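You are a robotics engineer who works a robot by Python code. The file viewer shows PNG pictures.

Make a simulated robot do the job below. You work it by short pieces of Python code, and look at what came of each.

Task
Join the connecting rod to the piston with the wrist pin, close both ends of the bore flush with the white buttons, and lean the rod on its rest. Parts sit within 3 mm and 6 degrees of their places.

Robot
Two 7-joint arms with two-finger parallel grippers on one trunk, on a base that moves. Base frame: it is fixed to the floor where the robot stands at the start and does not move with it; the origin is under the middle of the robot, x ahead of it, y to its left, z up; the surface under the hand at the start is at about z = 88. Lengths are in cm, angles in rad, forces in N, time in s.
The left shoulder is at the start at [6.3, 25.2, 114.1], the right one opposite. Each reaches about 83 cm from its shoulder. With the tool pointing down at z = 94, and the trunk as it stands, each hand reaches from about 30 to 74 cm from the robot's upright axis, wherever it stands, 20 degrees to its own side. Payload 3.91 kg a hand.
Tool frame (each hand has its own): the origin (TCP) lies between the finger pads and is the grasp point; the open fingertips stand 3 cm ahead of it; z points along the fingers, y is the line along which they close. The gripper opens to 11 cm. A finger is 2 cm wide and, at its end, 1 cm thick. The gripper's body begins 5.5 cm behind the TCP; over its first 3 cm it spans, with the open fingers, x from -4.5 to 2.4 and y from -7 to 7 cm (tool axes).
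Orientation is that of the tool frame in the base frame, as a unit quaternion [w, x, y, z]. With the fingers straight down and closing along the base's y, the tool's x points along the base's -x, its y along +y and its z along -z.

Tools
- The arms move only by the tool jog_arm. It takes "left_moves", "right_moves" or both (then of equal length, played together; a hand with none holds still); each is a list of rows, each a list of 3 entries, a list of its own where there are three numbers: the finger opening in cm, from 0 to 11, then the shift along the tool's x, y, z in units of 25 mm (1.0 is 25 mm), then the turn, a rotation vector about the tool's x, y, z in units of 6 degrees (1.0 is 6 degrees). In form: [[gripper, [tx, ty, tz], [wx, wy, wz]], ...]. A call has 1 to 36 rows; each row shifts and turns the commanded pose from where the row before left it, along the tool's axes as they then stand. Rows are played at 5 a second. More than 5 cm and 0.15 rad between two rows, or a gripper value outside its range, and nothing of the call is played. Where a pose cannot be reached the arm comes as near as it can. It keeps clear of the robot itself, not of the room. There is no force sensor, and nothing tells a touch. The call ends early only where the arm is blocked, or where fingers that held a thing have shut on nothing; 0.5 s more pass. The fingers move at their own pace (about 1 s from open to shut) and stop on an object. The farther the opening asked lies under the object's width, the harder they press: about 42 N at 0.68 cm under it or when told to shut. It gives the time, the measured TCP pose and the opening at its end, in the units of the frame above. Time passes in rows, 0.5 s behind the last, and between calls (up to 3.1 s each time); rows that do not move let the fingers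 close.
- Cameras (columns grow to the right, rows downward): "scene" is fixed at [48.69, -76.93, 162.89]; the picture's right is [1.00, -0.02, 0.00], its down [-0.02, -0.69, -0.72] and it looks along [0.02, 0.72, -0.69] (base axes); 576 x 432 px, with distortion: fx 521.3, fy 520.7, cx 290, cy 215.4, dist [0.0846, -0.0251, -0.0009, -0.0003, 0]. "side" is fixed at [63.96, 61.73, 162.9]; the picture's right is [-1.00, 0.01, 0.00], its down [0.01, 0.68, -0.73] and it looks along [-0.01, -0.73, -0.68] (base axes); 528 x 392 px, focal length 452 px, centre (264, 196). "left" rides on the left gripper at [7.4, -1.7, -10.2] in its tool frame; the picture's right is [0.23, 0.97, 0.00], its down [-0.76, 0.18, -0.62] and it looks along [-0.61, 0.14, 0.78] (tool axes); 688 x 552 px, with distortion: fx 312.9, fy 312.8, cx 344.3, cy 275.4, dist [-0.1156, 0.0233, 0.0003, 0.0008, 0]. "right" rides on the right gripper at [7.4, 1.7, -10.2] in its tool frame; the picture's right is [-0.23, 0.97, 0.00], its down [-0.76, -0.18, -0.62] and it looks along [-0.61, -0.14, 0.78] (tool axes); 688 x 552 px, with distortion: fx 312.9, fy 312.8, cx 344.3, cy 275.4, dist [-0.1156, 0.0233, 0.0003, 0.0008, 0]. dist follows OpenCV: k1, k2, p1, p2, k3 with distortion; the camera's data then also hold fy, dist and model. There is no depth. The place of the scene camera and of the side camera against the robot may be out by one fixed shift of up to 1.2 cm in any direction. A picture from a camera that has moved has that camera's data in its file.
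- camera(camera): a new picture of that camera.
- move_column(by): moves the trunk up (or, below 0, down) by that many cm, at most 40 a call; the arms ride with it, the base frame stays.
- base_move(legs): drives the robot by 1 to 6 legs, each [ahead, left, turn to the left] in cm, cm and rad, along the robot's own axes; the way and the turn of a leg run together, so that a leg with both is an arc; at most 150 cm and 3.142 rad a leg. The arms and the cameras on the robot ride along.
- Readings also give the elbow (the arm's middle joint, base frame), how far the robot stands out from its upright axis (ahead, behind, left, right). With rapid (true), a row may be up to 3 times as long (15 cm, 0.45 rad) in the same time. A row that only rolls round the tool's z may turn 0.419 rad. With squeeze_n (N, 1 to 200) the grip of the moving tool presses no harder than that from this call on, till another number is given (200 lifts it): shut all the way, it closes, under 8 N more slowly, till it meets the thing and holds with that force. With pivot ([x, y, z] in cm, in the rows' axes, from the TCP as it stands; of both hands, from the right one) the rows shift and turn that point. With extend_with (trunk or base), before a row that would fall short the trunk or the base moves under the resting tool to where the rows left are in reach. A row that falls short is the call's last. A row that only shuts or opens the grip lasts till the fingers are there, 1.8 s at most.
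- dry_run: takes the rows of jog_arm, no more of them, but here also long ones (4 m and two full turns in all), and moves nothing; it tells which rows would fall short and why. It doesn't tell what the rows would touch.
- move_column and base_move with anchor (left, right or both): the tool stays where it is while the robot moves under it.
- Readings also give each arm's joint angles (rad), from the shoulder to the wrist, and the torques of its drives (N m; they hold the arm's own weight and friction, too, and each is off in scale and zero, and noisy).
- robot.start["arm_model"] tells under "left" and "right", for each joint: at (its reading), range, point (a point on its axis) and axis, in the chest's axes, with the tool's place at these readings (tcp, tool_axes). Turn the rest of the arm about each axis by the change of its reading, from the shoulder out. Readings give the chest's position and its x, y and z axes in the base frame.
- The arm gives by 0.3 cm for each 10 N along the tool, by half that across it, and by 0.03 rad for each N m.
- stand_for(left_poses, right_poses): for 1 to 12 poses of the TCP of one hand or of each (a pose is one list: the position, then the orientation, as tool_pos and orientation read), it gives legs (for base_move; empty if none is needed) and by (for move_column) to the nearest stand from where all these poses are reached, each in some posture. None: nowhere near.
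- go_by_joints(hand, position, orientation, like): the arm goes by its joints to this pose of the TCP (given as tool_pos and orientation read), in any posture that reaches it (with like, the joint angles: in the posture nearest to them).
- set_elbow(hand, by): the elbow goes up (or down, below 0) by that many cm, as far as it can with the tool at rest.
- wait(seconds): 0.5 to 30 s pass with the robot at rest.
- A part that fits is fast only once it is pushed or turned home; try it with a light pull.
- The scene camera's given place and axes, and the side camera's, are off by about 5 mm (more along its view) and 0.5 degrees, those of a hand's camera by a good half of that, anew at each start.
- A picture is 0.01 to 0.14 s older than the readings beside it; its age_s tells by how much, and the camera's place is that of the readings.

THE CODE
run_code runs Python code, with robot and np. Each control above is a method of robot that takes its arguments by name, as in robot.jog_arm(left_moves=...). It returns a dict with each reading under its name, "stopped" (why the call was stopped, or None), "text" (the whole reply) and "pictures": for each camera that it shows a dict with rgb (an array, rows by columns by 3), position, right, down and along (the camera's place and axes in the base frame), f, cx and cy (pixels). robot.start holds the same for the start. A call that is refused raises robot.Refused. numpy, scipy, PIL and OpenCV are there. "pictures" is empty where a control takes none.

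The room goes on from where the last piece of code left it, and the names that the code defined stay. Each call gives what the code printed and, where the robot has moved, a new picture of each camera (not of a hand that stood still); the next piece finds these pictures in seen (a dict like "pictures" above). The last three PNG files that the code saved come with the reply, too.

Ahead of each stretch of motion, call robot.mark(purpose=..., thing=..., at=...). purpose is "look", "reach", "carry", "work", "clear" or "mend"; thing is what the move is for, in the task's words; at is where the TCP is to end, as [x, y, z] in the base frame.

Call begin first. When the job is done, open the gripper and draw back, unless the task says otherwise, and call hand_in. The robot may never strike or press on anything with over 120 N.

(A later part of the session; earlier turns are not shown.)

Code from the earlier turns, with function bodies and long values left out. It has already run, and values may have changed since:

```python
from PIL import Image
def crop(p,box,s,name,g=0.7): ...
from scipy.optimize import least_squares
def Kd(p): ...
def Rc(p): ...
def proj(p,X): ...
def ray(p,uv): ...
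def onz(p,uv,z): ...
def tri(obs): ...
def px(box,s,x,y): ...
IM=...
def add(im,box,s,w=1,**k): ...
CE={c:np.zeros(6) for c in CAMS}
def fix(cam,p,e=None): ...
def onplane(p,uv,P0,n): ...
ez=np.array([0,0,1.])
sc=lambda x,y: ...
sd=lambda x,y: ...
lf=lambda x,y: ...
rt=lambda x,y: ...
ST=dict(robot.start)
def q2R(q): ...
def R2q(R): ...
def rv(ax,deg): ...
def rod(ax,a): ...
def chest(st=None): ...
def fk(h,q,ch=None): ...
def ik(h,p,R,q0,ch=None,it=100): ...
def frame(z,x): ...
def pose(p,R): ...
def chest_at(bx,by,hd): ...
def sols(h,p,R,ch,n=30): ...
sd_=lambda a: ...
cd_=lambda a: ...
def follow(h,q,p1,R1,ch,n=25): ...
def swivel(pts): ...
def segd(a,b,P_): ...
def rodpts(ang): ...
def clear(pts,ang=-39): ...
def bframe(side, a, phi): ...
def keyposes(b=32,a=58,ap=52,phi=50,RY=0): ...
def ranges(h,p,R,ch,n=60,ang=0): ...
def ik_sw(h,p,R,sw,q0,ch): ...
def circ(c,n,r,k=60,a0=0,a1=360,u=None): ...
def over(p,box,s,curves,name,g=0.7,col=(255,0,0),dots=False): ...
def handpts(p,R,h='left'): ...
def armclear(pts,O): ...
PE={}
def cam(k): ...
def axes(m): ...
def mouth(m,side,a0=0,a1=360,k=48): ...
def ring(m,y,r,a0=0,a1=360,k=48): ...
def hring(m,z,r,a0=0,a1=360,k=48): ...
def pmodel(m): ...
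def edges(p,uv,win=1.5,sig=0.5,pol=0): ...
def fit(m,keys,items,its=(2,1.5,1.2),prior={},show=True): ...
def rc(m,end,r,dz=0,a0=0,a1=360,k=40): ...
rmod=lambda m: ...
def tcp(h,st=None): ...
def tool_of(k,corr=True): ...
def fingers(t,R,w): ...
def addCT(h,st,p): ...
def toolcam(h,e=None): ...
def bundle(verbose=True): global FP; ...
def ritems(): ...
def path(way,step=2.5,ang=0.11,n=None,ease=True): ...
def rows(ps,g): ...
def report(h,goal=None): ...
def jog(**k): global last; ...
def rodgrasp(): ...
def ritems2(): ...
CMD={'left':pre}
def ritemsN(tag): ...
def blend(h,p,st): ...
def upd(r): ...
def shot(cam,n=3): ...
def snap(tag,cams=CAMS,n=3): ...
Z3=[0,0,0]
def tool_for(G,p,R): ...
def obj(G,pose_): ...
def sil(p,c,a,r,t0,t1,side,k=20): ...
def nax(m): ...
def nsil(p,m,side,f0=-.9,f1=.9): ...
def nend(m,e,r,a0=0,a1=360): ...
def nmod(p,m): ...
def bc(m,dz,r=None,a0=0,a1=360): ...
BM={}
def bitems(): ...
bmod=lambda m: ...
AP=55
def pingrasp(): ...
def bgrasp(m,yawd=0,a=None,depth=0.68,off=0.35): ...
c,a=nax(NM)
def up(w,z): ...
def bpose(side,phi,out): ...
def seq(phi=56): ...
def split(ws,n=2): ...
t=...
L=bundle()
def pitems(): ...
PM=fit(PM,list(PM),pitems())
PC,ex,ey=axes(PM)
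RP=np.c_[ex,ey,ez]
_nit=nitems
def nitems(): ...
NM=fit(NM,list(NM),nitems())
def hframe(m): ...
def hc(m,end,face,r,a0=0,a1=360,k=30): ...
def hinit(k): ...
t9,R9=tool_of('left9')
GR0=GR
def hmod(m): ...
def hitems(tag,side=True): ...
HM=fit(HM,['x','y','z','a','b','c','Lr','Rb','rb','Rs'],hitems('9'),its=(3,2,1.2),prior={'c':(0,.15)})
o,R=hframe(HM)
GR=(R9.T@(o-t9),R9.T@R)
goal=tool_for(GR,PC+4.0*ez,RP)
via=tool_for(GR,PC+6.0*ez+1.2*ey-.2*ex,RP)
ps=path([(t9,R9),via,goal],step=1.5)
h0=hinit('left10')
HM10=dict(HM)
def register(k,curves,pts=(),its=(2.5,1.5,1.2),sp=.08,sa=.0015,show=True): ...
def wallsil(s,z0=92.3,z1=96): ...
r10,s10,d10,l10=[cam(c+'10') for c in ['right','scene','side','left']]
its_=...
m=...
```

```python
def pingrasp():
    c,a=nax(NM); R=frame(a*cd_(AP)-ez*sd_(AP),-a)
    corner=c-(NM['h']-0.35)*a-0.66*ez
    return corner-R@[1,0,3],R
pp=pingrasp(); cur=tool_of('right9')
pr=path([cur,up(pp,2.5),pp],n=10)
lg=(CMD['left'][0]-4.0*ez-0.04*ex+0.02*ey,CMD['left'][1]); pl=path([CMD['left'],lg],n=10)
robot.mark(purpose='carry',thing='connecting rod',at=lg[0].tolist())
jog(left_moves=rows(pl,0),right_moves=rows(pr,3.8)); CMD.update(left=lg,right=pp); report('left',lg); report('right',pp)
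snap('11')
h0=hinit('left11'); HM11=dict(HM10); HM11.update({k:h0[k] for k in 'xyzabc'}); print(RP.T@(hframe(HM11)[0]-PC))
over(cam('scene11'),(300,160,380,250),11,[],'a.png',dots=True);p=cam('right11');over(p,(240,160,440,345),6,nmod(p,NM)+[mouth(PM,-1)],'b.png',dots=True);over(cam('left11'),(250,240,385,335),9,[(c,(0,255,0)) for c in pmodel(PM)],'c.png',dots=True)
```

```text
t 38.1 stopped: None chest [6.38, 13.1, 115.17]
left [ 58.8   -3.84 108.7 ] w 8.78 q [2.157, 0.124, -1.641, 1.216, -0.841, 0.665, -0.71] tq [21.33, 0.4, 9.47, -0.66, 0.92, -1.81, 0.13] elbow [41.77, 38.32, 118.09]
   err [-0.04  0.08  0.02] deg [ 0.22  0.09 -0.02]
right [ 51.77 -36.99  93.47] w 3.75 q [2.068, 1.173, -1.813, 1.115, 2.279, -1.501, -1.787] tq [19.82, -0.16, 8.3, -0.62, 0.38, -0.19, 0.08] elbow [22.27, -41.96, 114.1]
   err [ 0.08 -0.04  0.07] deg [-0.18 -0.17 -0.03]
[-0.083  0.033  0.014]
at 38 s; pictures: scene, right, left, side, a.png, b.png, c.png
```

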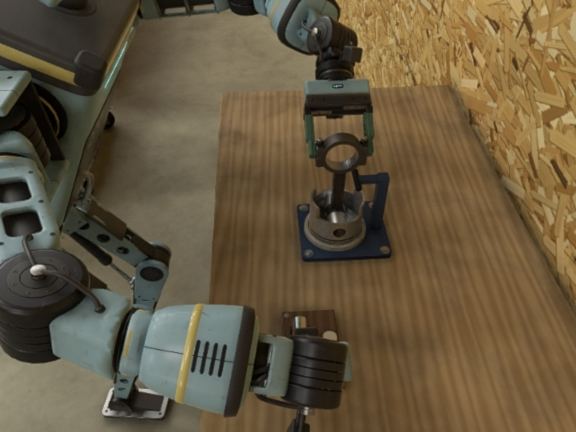

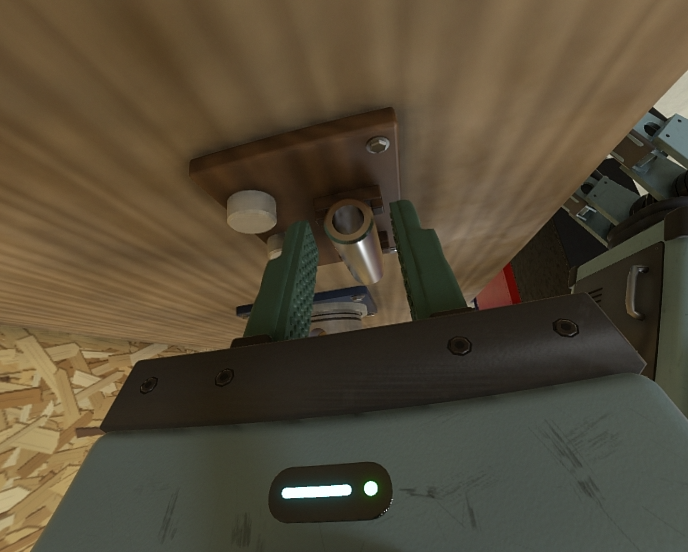

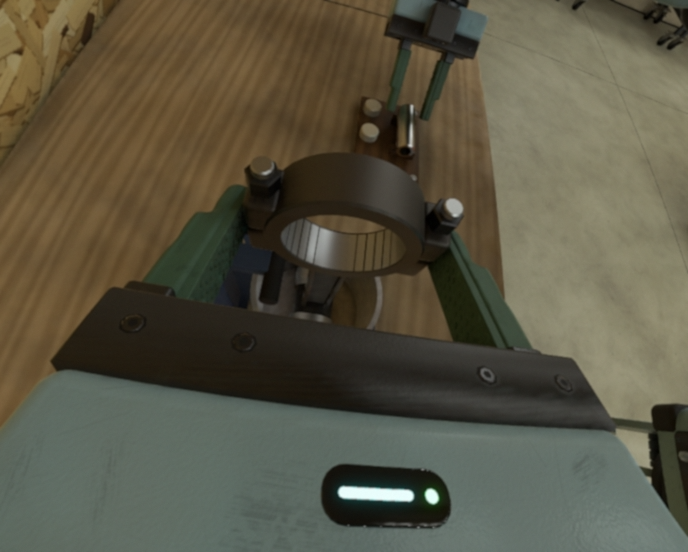

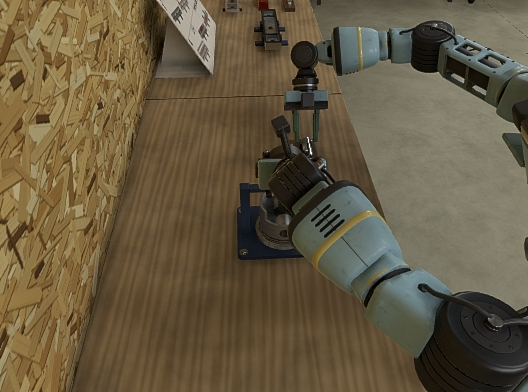

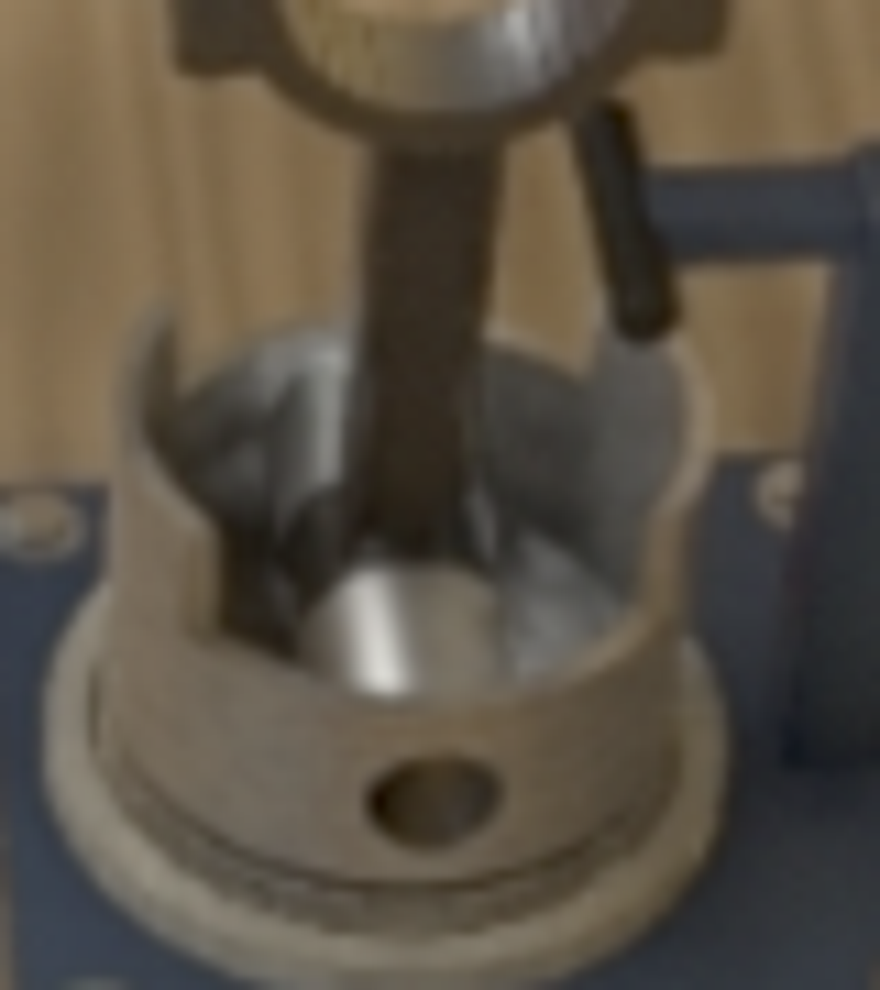

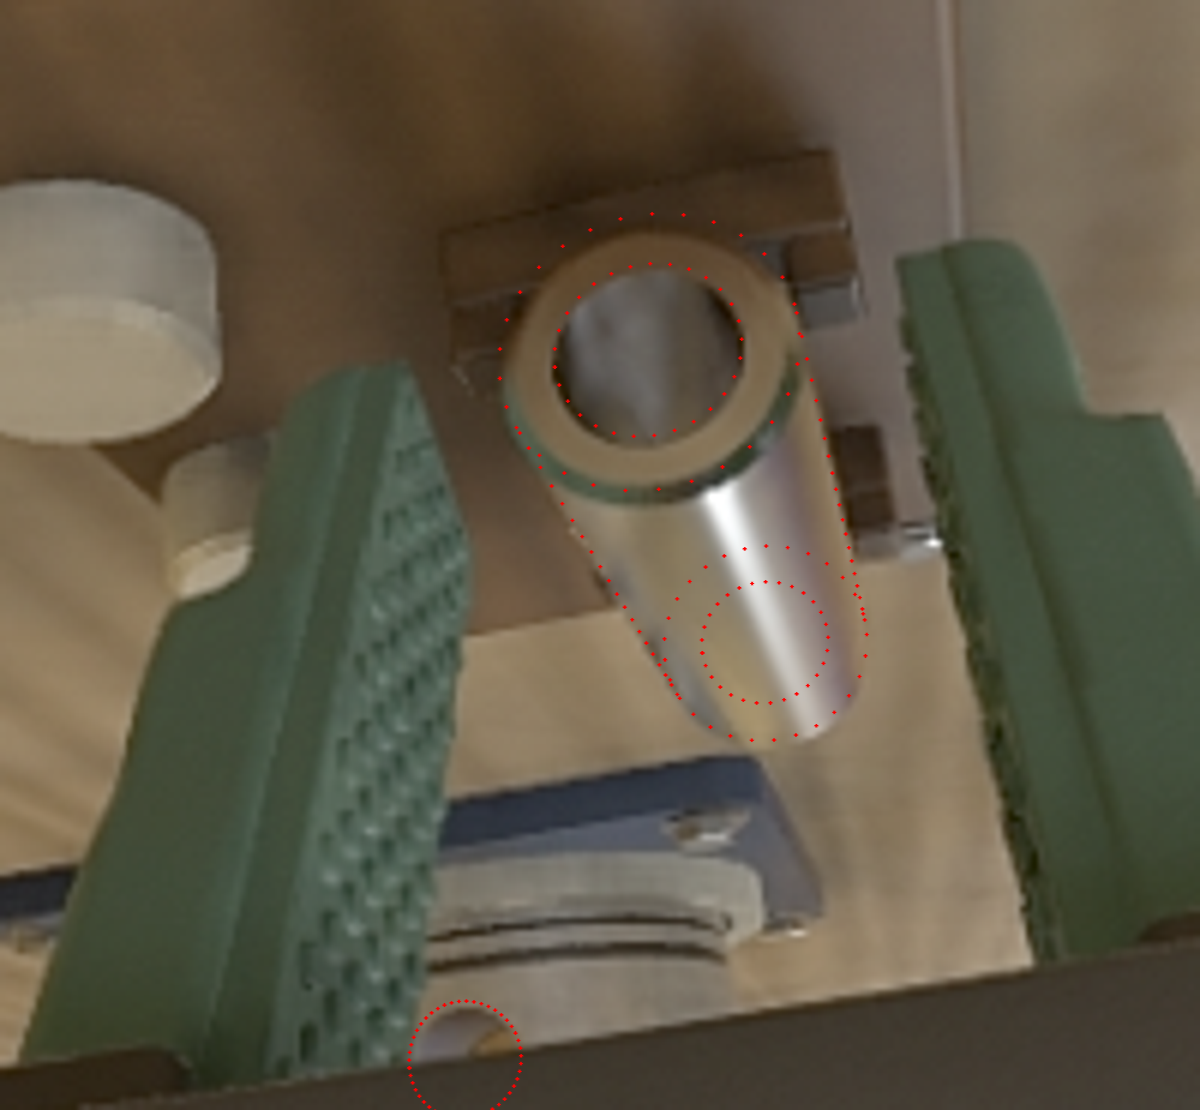

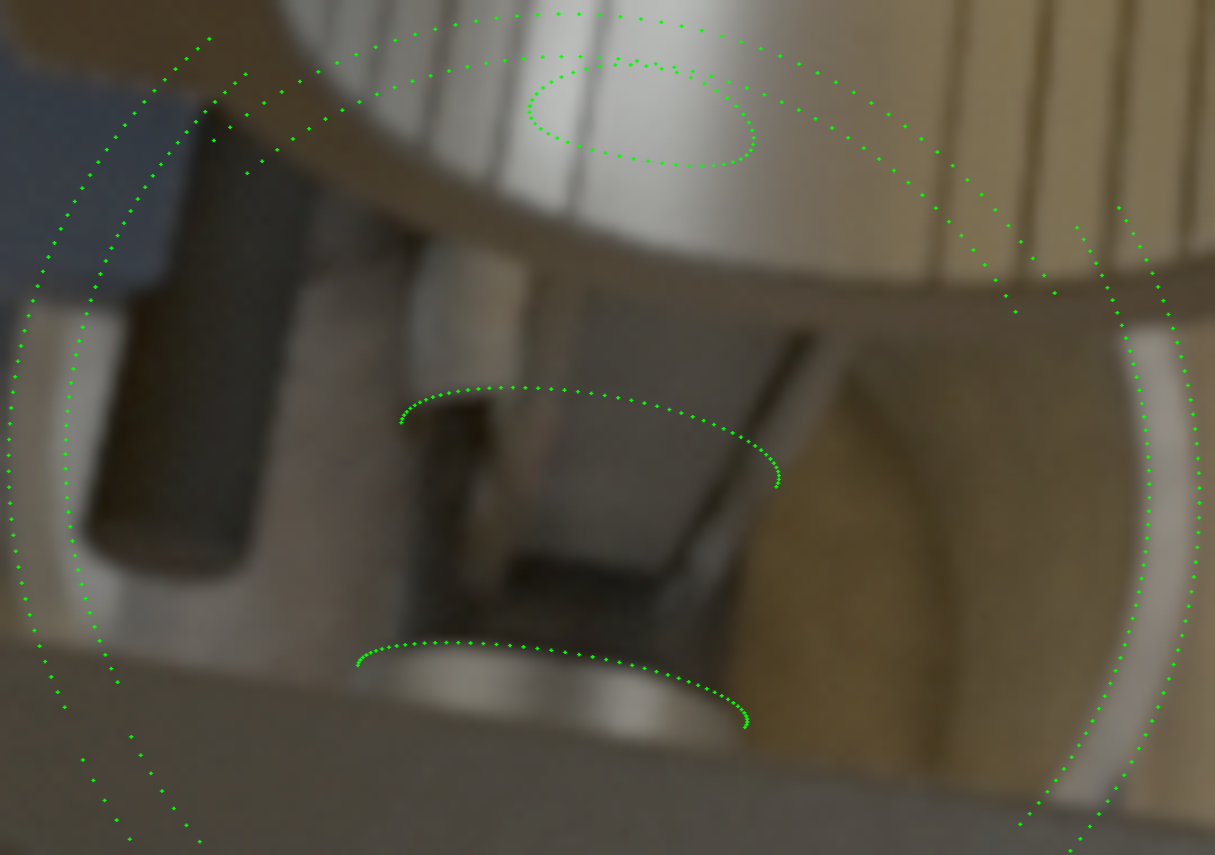

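```python
def nring(m,t,r,a0=0,a1=360,k=40):
    c,a=nax(m); return circ(c+t*a,-a,r,k,a0,a1,u=np.array([1.,0,0]))
def nclose(p):
    return [(p,lambda m:nsil(p,m,1,-.8,.85)),(p,lambda m:nsil(p,m,-1,-.8,.85)),(p,lambda m:nring(m,-m['h'],m['ri'])),(p,lambda m:nring(m,m['h']-m['ch'],m['r'],40,150)),(p,lambda m:nring(m,-m['h'],m['rf'],10,170))]
NM.update(ch=.12,rf=1.03)
p=cam('right11')
m=fit(dict(NM,z=NM['z']+.05),['x','y','z','yaw','r','ri','h','rf'],nclose(p)+nclose(cam('right9'))+_nit()[:2]+_nit()[6:8])
m1=fit(m,['x','y','z','yaw','pit'],nclose(p))
t,R=tool_of('right11'); c,a=nax(m1); rear=c-m1['h']*a
print('rear in tool',R.T@(rear-t),'axis',R.T@a,'corner',t+R@[1,0,3]-rear)
NM=m
over(p,(180,95,420,300),5,[it[1](m1) for it in nclose(p)]+[L[k][None] for k in ['G','T1','T4','U1']],'a.png',dots=True)
```

```text
{'x': 51.48, 'y': -32.748, 'z': 91.176, 'yaw': 2.576, 'r': 1.148, 'ri': 0.721, 'h': 3.814, 'rf': 1.029}
 res ['-0.22/0.21', '-0.05/0.35', '-0.06/0.32', '0.00/0.25', '-0.14/0.13', '-0.09/0.37', '0.13/0.18', '0.06/0.13', '0.63/0.25', '0.21/0.15', '0.46/0.31', '0.23/0.16', '-0.34/0.33', '-0.25/0.47']
Traceback (most recent call last):
  File "code49", line 9, in <module>
    m1=fit(m,['x','y','z','yaw','pit'],nclose(p))
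  File "code21", line 23, in fit
    s=least_squares(res,[m[k] for k in keys],loss='soft_l1',f_scale=.3); m.update(zip(keys,[float(x) for x in s.x]))
                         ~^^^
KeyError: 'pit'
at 38 s; pictures: none, as the robot has not moved
```

```python
m['pit']=0
m1=fit(m,['x','y','z','yaw','pit'],nclose(p))
t,R=tool_of('right11'); c,a=nax(m1); rear=c-m1['h']*a
print('rear in tool',R.T@(rear-t),'axis',R.T@a,'corner',t+R@[1,0,3]-rear)
NM=m
over(p,(180,95,420,300),5,[it[1](m1) for it in nclose(p)]+[L[k][None] for k in ['G','T1','T4','U1']],'a.png',dots=True)
```

```text
{'x': 51.485, 'y': -32.761, 'z': 91.19, 'yaw': 2.528, 'pit': -0.076}
 res ['-0.04/0.20', '0.03/0.36', '-0.04/0.24', '0.02/0.19', '0.05/0.08']
rear in tool [1.041 0.018 2.094] axis [-0.819 -0.002  0.573] corner [-0.004  0.552 -0.72 ]
at 38 s; pictures: a.png
```

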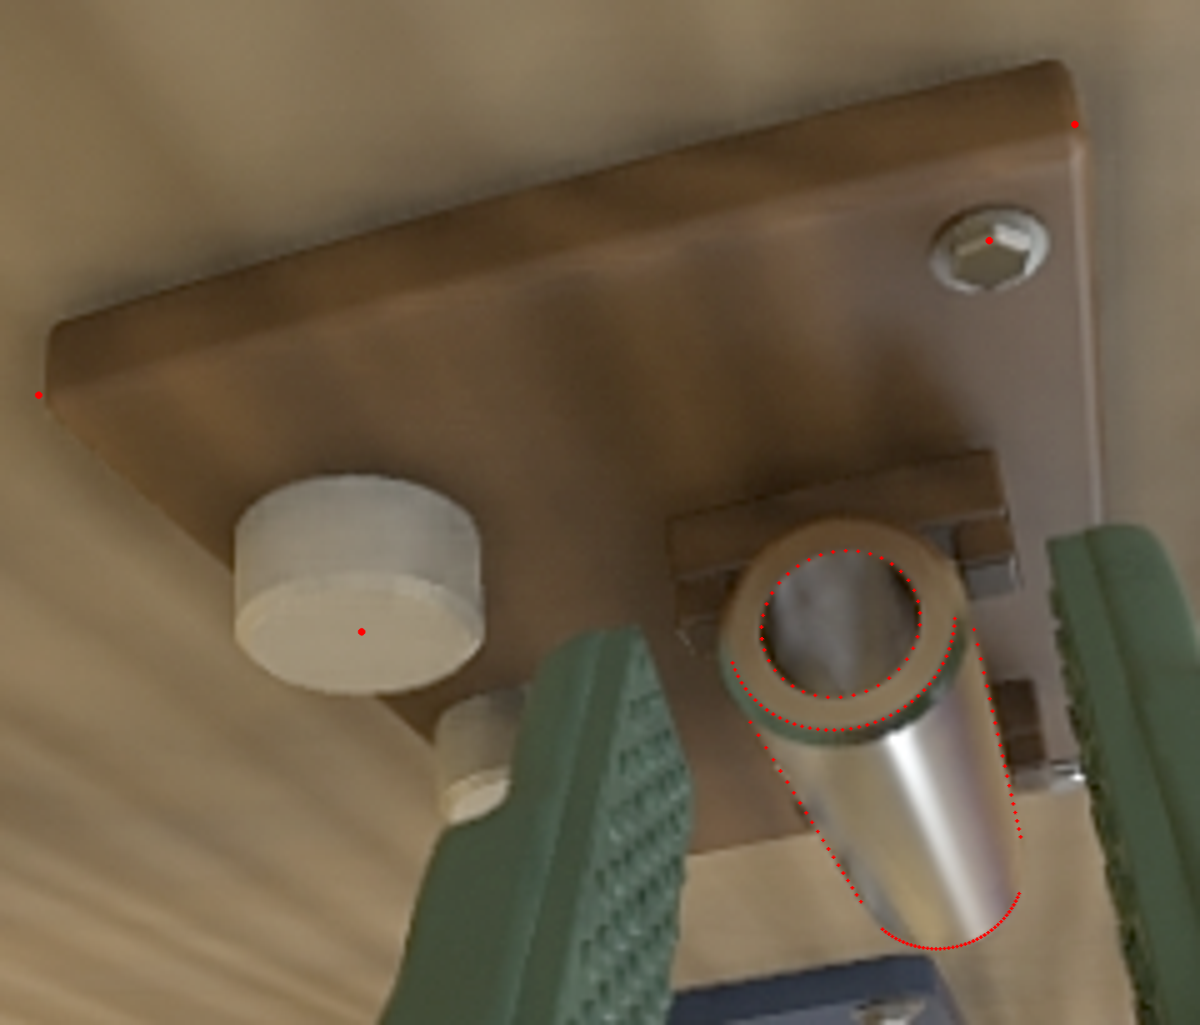

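```python
t,R=tool_of('right11'); c,a=nax(m1)
GN=(R.T@(c+m1['h']*a-t),R.T@np.c_[np.cross(a,ez),a,np.cross(np.cross(a,ez),a)]); GN[0][1]=0
robot.mark(purpose='reach',thing='wrist pin',at=pp[0].tolist())
jog(right_moves=[[0,Z3,Z3]]); report('right',pp)
if 1.9<ST['right_gripper_width']<2.5:
    goal=tool_for(GN,PC-(PM['R']+4.5)*ey-1.2*ex,RP)
    ps=path([pp,(pp[0]+[0,0.2,1.5],pp[1]),(pp[0]+[1,2.5,2.3],pp[1]),goal],step=1.6)
    robot.mark(purpose='carry',thing='wrist pin',at=tool_for(GN,PC,RP)[0].tolist())
    jog(right_moves=rows(ps,0)); CMD['right']=goal; report('right',goal); report('left',CMD['left'])
snap('12')
def pin_world(k):
    o,R=obj(GN,tool_of(k)); a=R[:,1]; c=o-NM['h']*a; return dict(NM,x=c[0],y=c[1],z=c[2],yaw=np.degrees(np.arctan2(-a[0],a[1])),pit=np.degrees(np.arcsin(a[2])))
p=cam('right12'); over(p,(290,180,430,335),8,[it[1](pin_world('right12')) for it in nclose(p)]+[mouth(PM,-1),(ring(PM,-PM['g'],PM['rb']),(0,255,0))],'a.png',dots=True)
```

```text
t 38.7 stopped: None chest [6.39, 13.09, 115.17]
right [ 51.8  -37.02  93.44] w 2.22 q [2.066, 1.171, -1.813, 1.114, 2.279, -1.501, -1.789] tq [19.27, -1.13, 8.23, -0.87, 0.4, -0.22, 0.08] elbow [22.27, -41.96, 114.1]
   err [ 0.11 -0.07  0.04] deg [-0.26 -0.09 -0.  ]
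t 41.8 stopped: None chest [6.42, 13.2, 114.96]
right [ 58.53 -23.93  95.39] w 2.22 q [2.094, 0.951, -1.778, 1.194, 2.272, -1.367, -1.513] tq [25.2, -0.32, 9.82, -0.53, 0.52, 0.13, 0.13] elbow [28.49, -37.86, 114.53]
   err [-0.04 -0.14 -0.02] deg [-0.34  0.12 -0.32]
left [ 58.78  -3.89 108.67] w 8.78 q [2.166, 0.124, -1.641, 1.218, -0.841, 0.667, -0.707] tq [21.07, 1.05, 9.63, -0.9, 1.06, -1.76, 0.04] elbow [42.19, 38.78, 118.44]
   err [-0.06  0.03 -0.01] deg [ 0.04  0.05 -0.09]
at 42 s; pictures: scene, right, side, a.png
```

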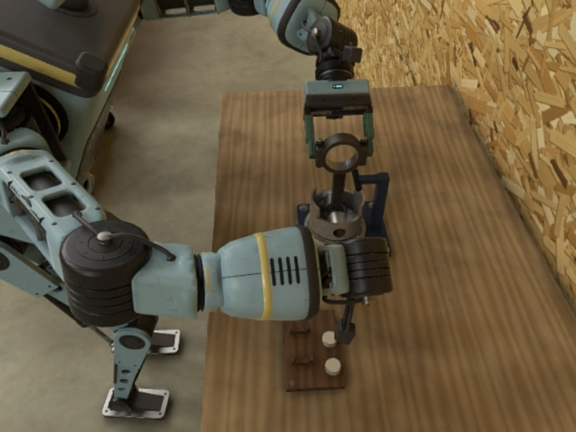

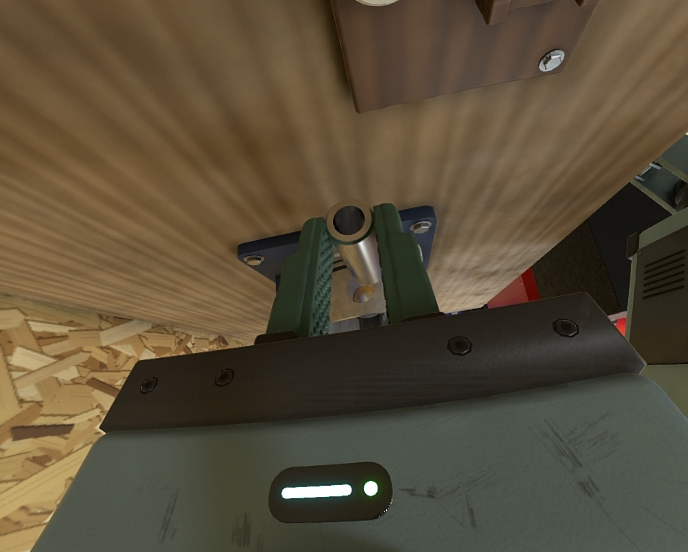

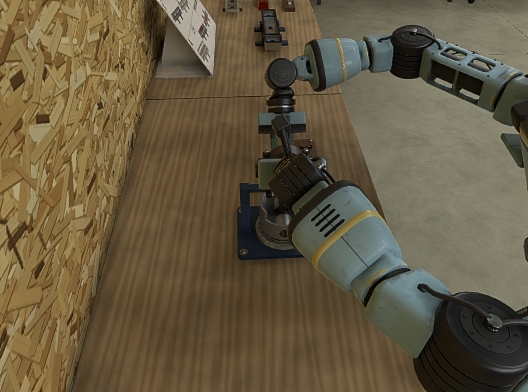

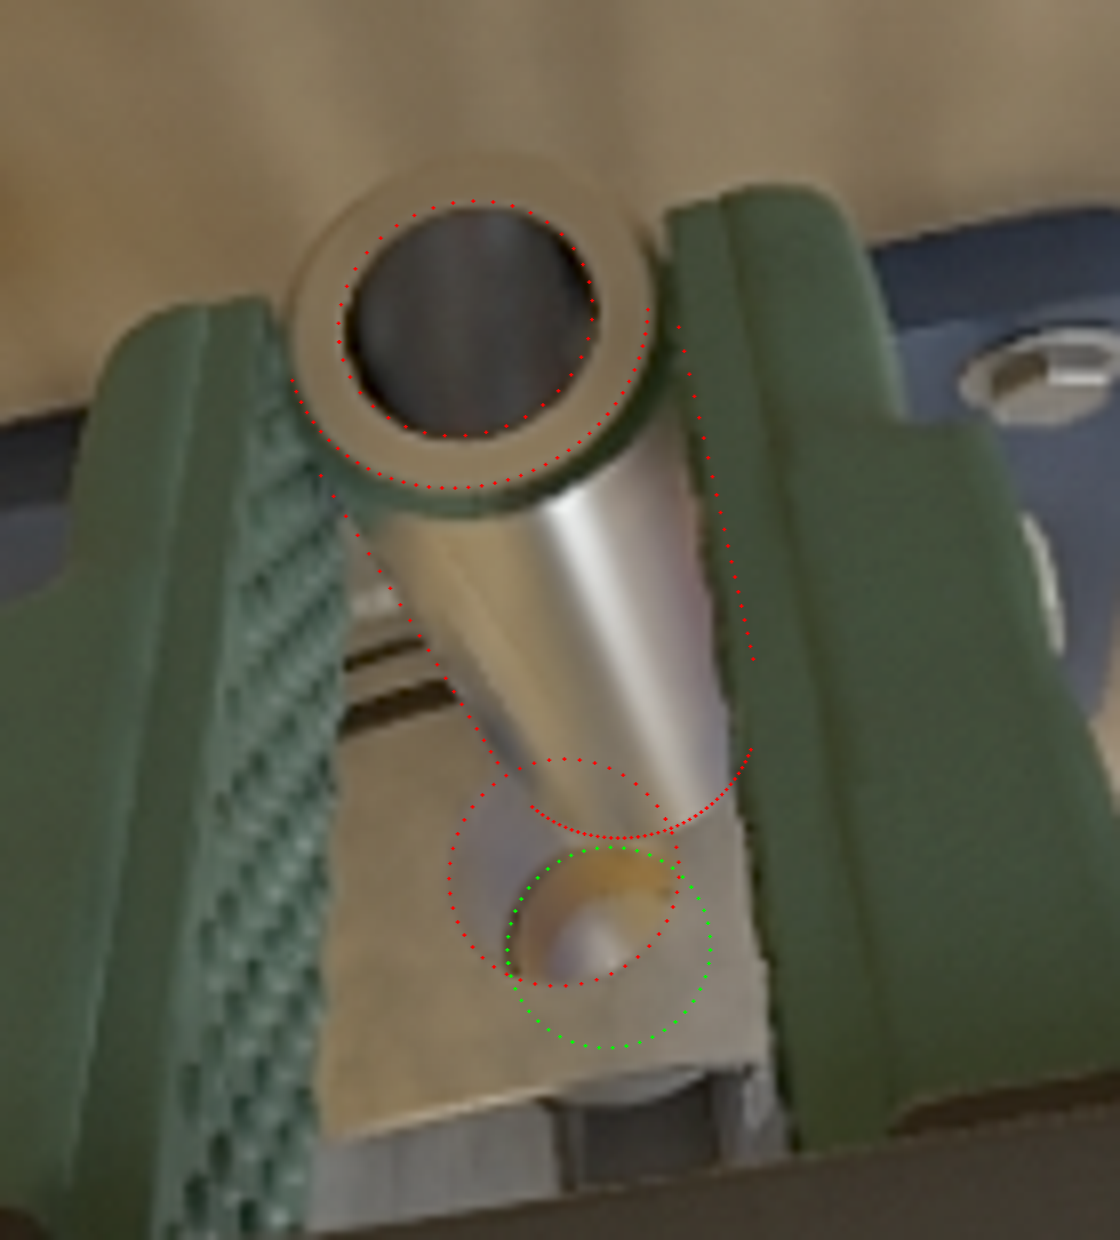

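```python
register('right12',[mouth(PM,-1,-10,175),ring(PM,-PM['g'],PM['rb'],250,360),circ(L['A'],ez,.8),circ(L['D'],ez,.8)],pts=[(L['H'],np.array([551.5,61])),(L['T3'],np.array([356.5,112]))])
p=cam('right12')
def nheld(p): return [(p,lambda m:nring(m,-m['h'],m['ri'])),(p,lambda m:nring(m,-m['h'],m['rf'],10,170)),(p,lambda m:nring(m,m['h']-m['ch'],m['r'],40,140))]+[(p,lambda m,s=s:nsil(p,m,s,-.5,.85)) for s in [1,-1] if nsil(p,pin_world('right12'),s)[0][0]>pin_world('right12')['x']]
mp=fit(pin_world('right12'),['x','z','yaw','pit'],nheld(p))
c,a=nax(mp); print('front rel',RP.T@(c+mp['h']*a-PC))
E_=fit(dict(dx=0,dz=0),['dx','dz'],[(p,lambda m:ring(PM,1.1,1.19,265,350)+m['dx']*ex+m['dz']*ez)],its=(2,1.2))
a_=over(p,(340,270,385,312),16,[mouth(PM,-1),(ring(PM,-PM['g'],PM['rb']),(0,255,0)),(ring(PM,1.1,1.19),(0,0,255))]+[it[1](mp) for it in nheld(p)],None,dots=True)
Image.fromarray(np.hstack([a_,over(p,(340,270,385,312),16,[],None,g=1)])).save('a.png')
over(cam('side12'),(225,150,330,270),8,nmod(cam('side12'),mp),'b.png',dots=True)
crop(cam('left12'),(200,0,560,335),3,'c.png')
```

```text
right12 shift [-0.033  0.003  0.046] deg [0.01 0.01 0.  ] ['-0.06/0.24', '0.05/0.23', '-0.36/0.45', '-0.19/0.54', '-0.21/0.28', '0.11/0.04']
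{'x': 58.28, 'z': 93.089, 'yaw': 2.284, 'pit': -0.375}
 res ['0.07/0.14', '0.05/0.07', '-0.09/0.40', '0.01/0.36']
front rel [-1.282 -9.598 -0.038]
{'dx': -0.134, 'dz': 0.043}
 res ['0.02/0.24']
at 42 s; pictures: a.png, b.png, c.png
```

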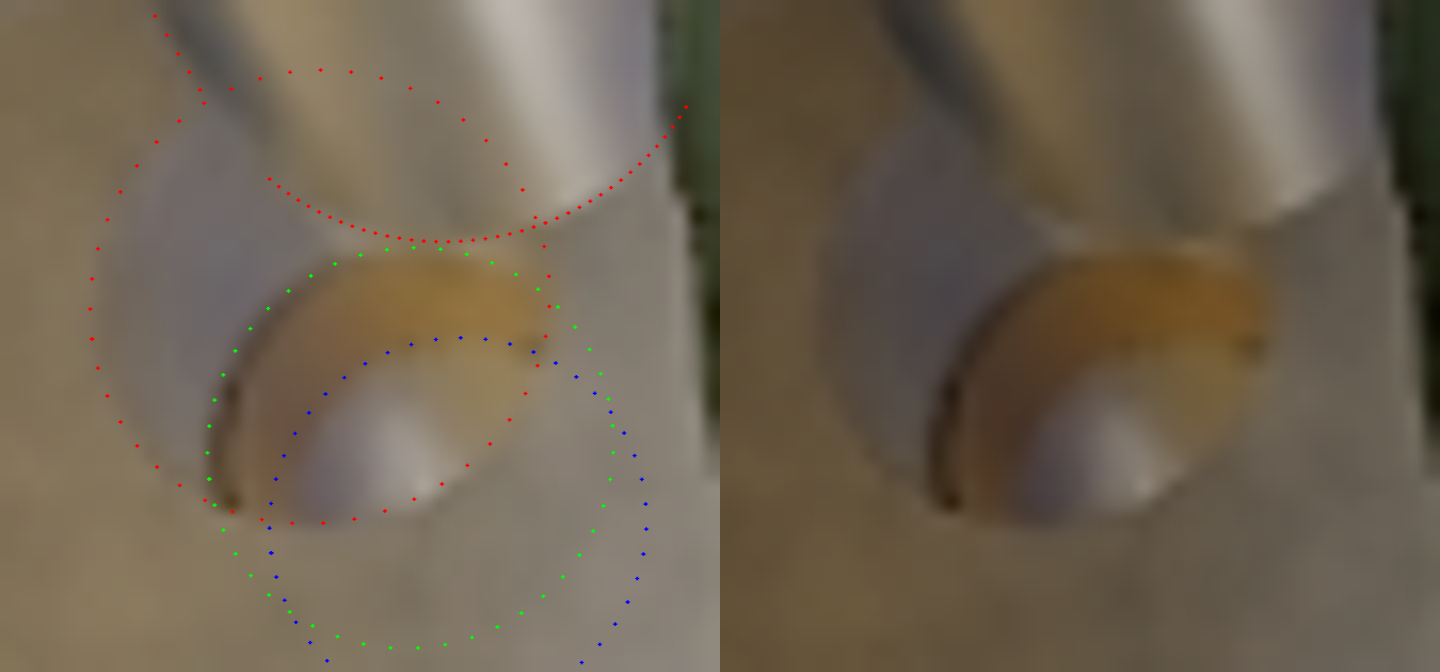

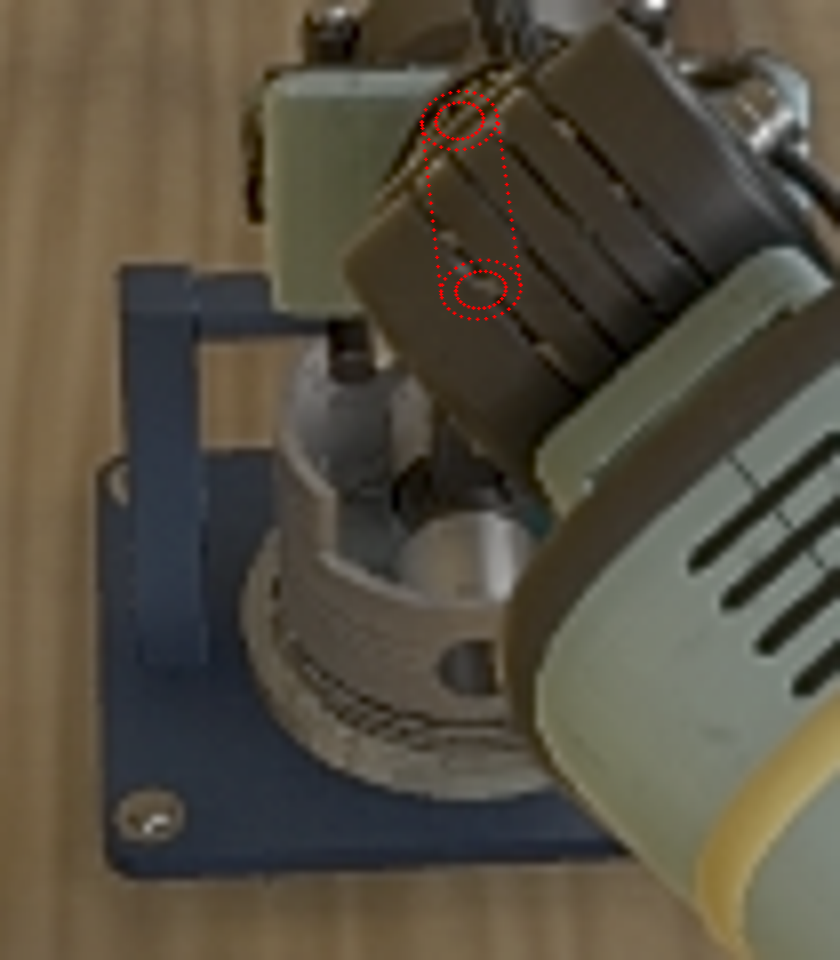

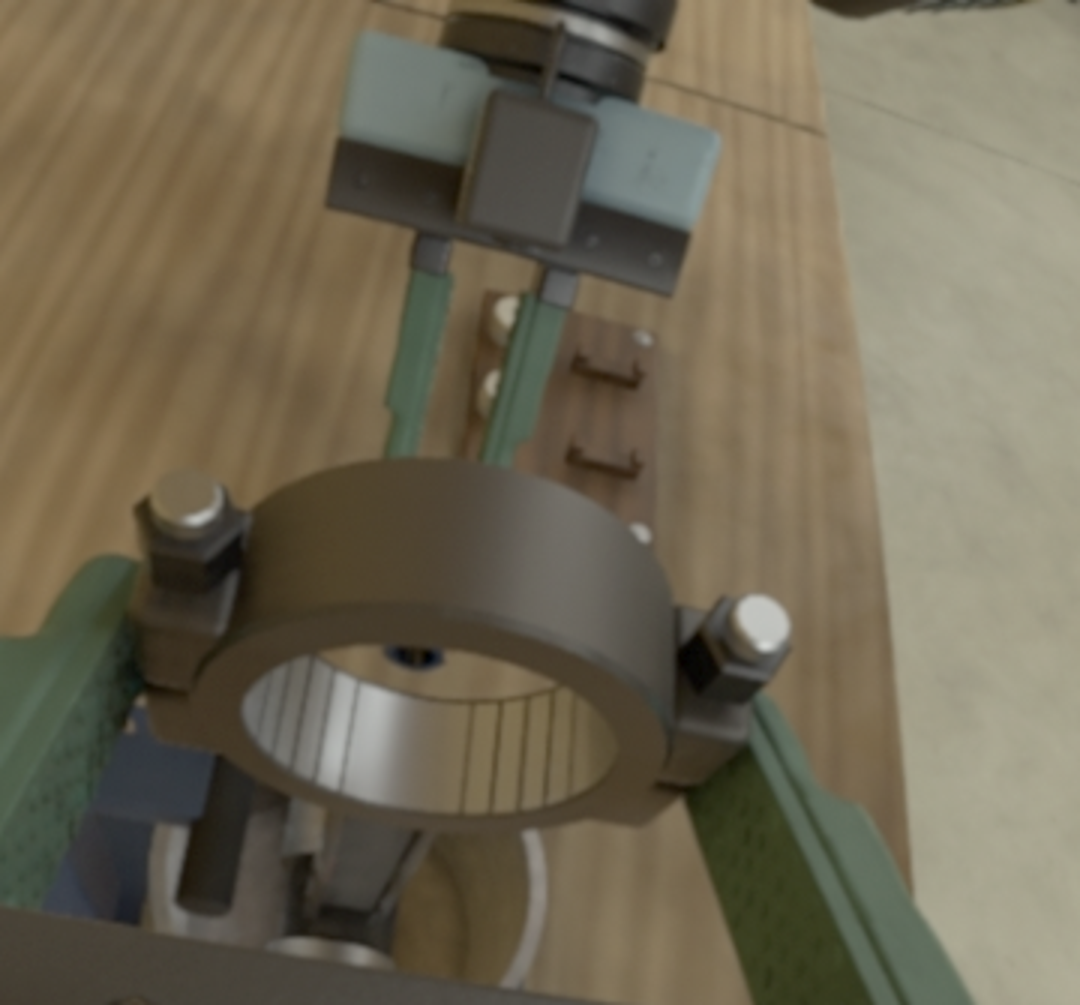

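```python
def corr(pose_,pivot,target,Rcur,Rgoal):
    D=Rgoal@Rcur.T; return target+D@(pose_[0]-pivot),D@pose_[1]
def aframe(a): x=np.cross(a,ez);x/=np.linalg.norm(x);return np.c_[x,a,np.cross(x,a)]
t,R=tool_of('right12'); c,a=nax(mp); GN=(R.T@(c+mp['h']*a-t),R.T@aframe(a))
goal=corr(CMD['right'],c+mp['h']*a,PC-(PM['R']+.45)*ey,aframe(a),RP)
lg=(CMD['left'][0]+.09*ex-.02*ez,CMD['left'][1])
robot.mark(purpose='carry',thing='wrist pin',at=tool_for(GN,PC,RP)[0].tolist())
jog(right_moves=rows(path([CMD['right'],(goal[0]-1.2*ey,goal[1]),goal],n=6),0),left_moves=rows(path([CMD['left'],lg],n=6),0)); CMD.update(right=goal,left=lg); report('right',goal); report('left',lg)
snap('13',['right','scene'])
register('right13',[circ(L['A'],ez,.8),circ(L['D'],ez,.8),hring(PM,PM['low'],PM['R'],270,295,15)])
p=cam('right13'); m=pin_world('right13'); c,a=nax(m); print('front rel',RP.T@(c+m['h']*a-PC),m['yaw'],m['pit'])
over(p,(215,185,455,335),5,[it[1](m) for it in nheld(p)]+[mouth(PM,-1),circ(L['A'],ez,.8),circ(L['D'],ez,.8),hring(PM,PM['low'],PM['R'],260,300,15)],'a.png',dots=True)
crop(p,(335,240,400,310),14,'b.png',g=1)
```

```text
t 43.4 stopped: None chest [6.4, 13.2, 115.01]
right [ 59.91 -19.83  95.26] w 2.22 q [2.096, 0.883, -1.792, 1.213, 2.285, -1.314, -1.459] tq [25.11, -1.44, 9.86, -1.26, 0.62, 0.0, 0.02] elbow [30.15, -36.19, 114.99]
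   err [ 0.21 -0.16 -0.14] deg [-0.36  0.23  0.16]
left [ 58.78  -3.91 108.64] w 8.78 q [2.162, 0.122, -1.641, 1.213, -0.84, 0.668, -0.71] tq [20.81, 1.19, 9.83, -0.99, 1.14, -1.61, 0.0] elbow [41.69, 38.69, 118.49]
   err [-0.15  0.01 -0.02] deg [ 0.04  0.05 -0.09]
right13 shift [-0.139  0.282 -0.104] deg [-0.02  0.02  0.02] ['-0.01/0.39', '-0.17/0.59', '0.15/0.53']
front rel [ 0.004 -5.295 -0.138] 2.820183690193154 0.05343930498764908
at 43 s; pictures: scene, right, side, a.png, b.png
```

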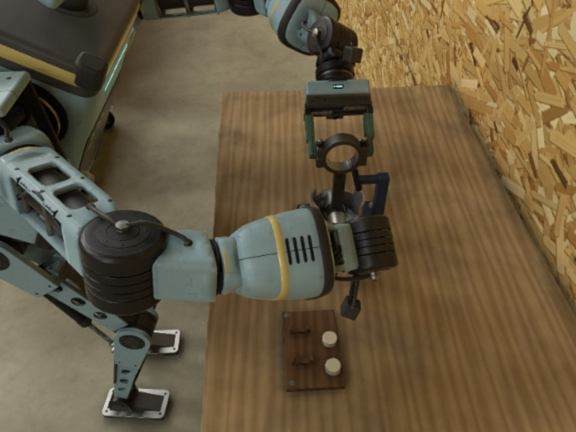

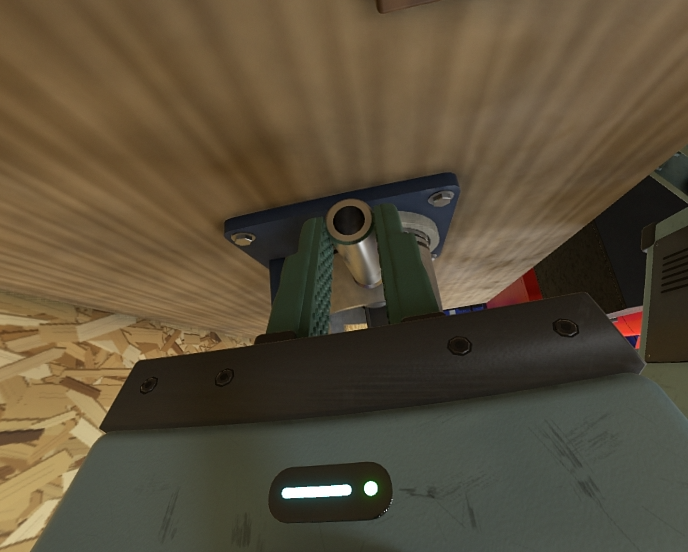

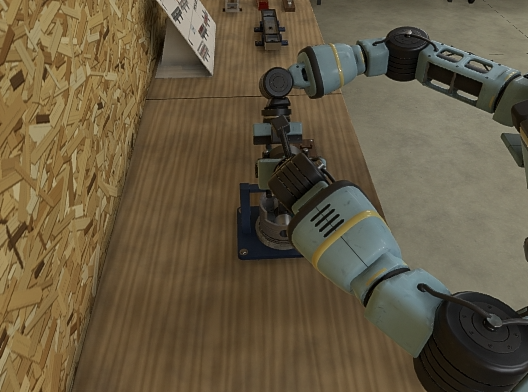

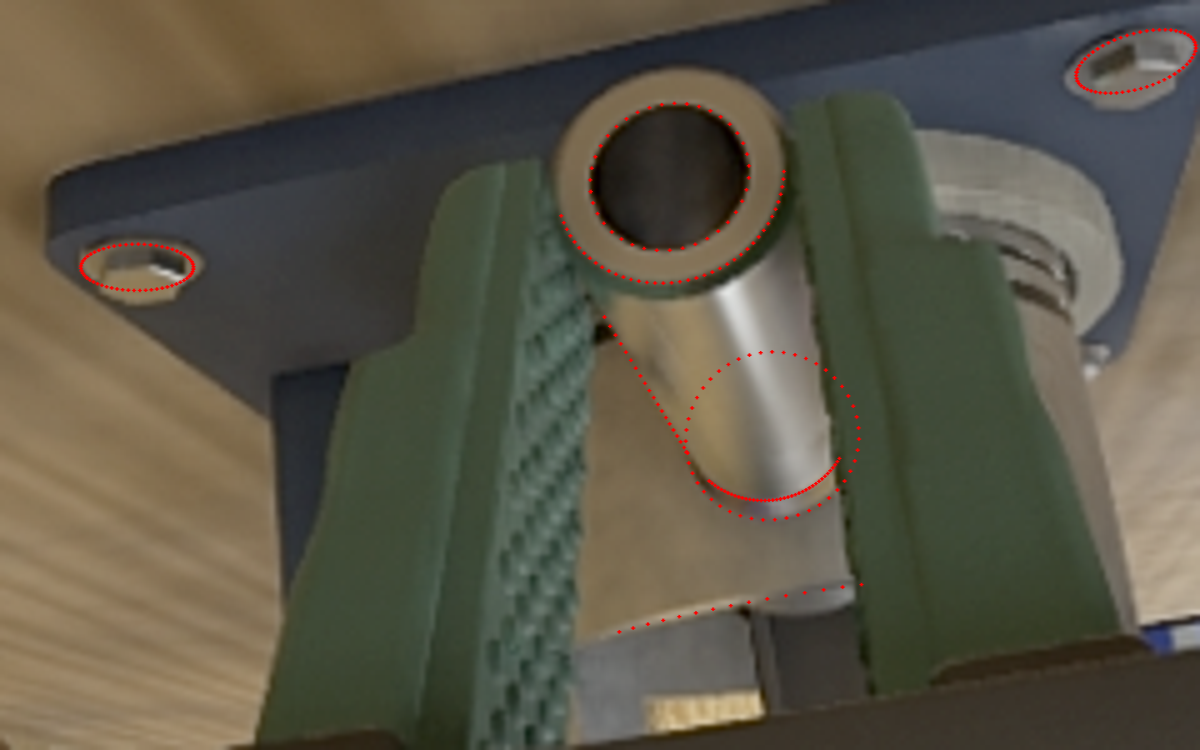

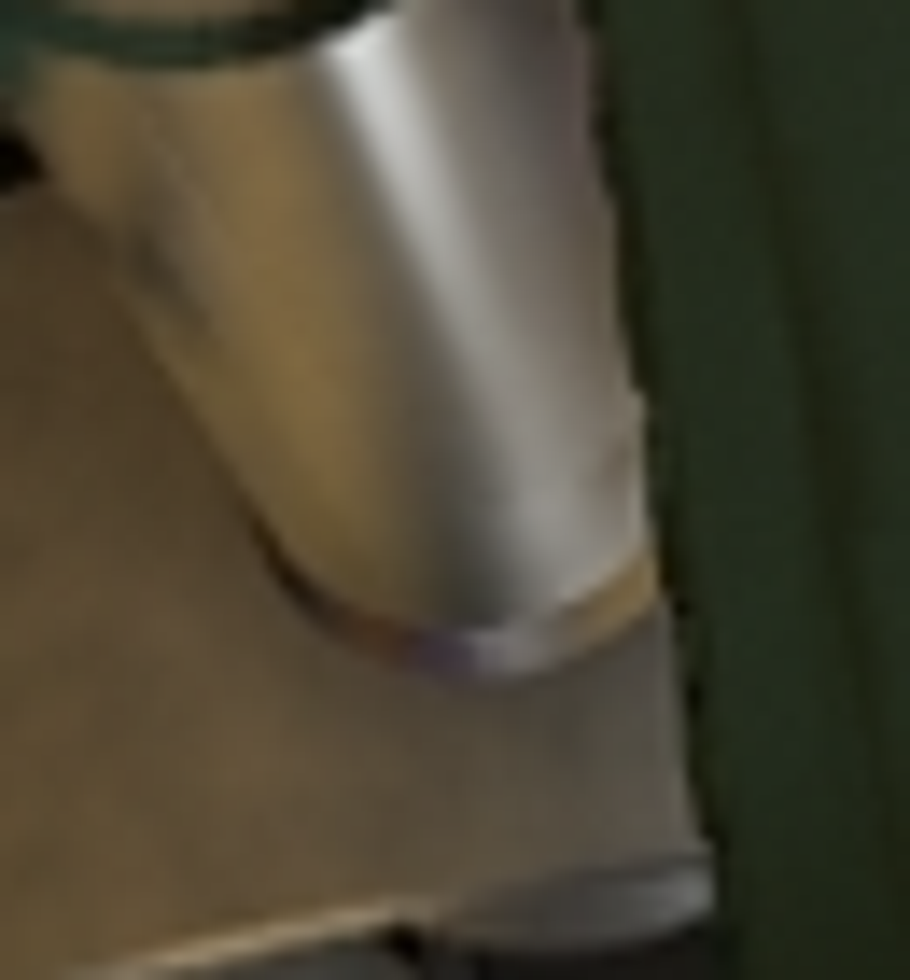

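```python
p=cam('right13'); sgn=[s for s in [1,-1] if wallsil(s)(p)[0][0]<PC[0]][0]
register('right13',[mouth(PM,-1,20,135),wallsil(sgn,92.3,96),ring(PM,-PM['g'],PM['ro'],60,105,12)],pts=[(L['A'],px((215,185),5,1130,67))[0:2],(L['D'],px((215,185),5,141,268)),(L['T3'],np.array([379.5,13]))])
p=cam('right13'); m=fit(pin_world('right13'),['x','z','yaw','pit'],nheld(p)); c,a=nax(m); print('front rel',RP.T@(c+m['h']*a-PC),m['yaw'],m['pit'])
over(p,(335,240,400,310),14,[it[1](m) for it in nheld(p)]+[mouth(PM,-1)],'a.png',dots=True)
```

```text
right13 shift [-0.167  0.018 -0.009] deg [0.03 0.01 0.02] ['-0.03/0.24', '-0.01/0.17', '0.11/0.13', '-0.15/0.06', '0.14/0.14', '0.01/0.01']
{'x': 59.38, 'z': 93.066, 'yaw': 2.902, 'pit': 0.071}
 res ['0.10/0.15', '0.05/0.08', '-0.02/0.20', '0.10/0.22']
front rel [-0.044 -5.553 -0.03 ] 2.901907123150862 0.07111267965616132
at 43 s; pictures: a.png
```

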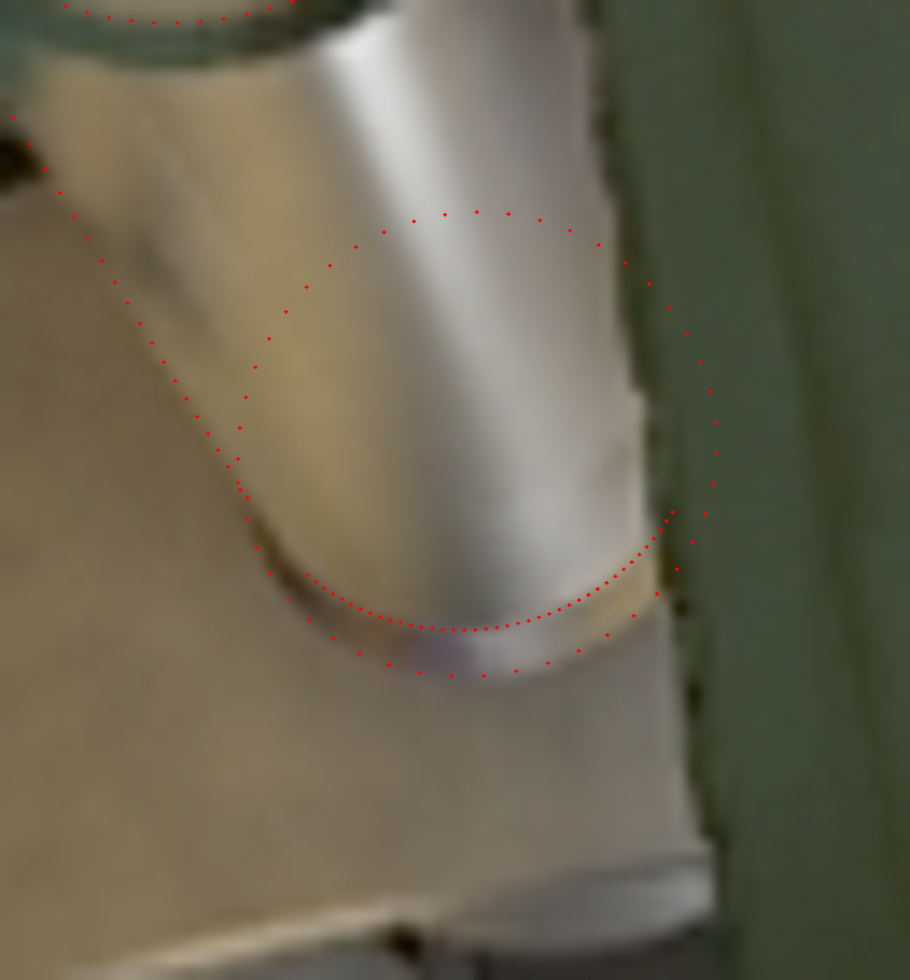

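```python
front=c+m['h']*a
robot.mark(purpose='work',thing='wrist pin',at=tool_for(GN,PC,RP)[0].tolist())
g1=corr(CMD['right'],front,PC-5.25*ey,rv(ez,.25)@RP,RP); g2=(g1[0]+0.95*ey,g1[1])
jog(right_moves=rows(path([CMD['right'],g1,g2],n=4,ease=False),0)); CMD['right']=g2; report('right',g2); report('left',CMD['left'])
def pincheck(tag):
    snap(tag,['right']); k='right'+tag
    register(k,[mouth(PM,-1,20,135),wallsil(sgn,92.3,95.5),hring(PM,PM['low'],PM['R']-PM['wall'],277,292,12)])
    p=cam(k); m0=pin_world(k); m=fit(m0,['x','z','yaw','pit'],nheld(p)[:2]+nheld(p)[3:],prior={'pit':(m0['pit'],.3)},show=False); c,a=nax(m); print('front rel',RP.T@(c+m['h']*a-PC),m['yaw'],m['pit'])
    over(p,(215,150,475,335),4,[it[1](m0) for it in nheld(p)]+[mouth(PM,-1)],'a.png',dots=True)
pincheck('14')
```

```text
t 44.6 stopped: None chest [6.4, 13.2, 115.01]
right [ 59.64 -18.57  95.46] w 2.22 q [2.096, 0.873, -1.785, 1.236, 2.276, -1.299, -1.429] tq [25.33, -1.06, 10.04, -1.34, 0.62, 0.14, 0.05] elbow [30.38, -36.41, 114.99]
   err [-0.02 -0.15  0.03] deg [-0.36  0.23  0.41]
left [ 58.79  -3.88 108.63] w 8.78 q [2.161, 0.124, -1.639, 1.213, -0.84, 0.668, -0.71] tq [20.98, 1.0, 9.31, -1.17, 1.01, -1.76, 0.02] elbow [41.93, 38.76, 118.38]
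   err [-0.14  0.04 -0.03] deg [ 0.22  0.09 -0.02]
right14 shift [-0.049  0.019  0.03 ] deg [ 0.02 -0.01  0.  ] ['-0.15/0.21', '0.03/0.10', '-0.12/0.07']
front rel [-0.033 -4.275  0.189] 3.1860909696805715 0.44843490645866835
at 45 s; pictures: scene, right, side, a.png
```

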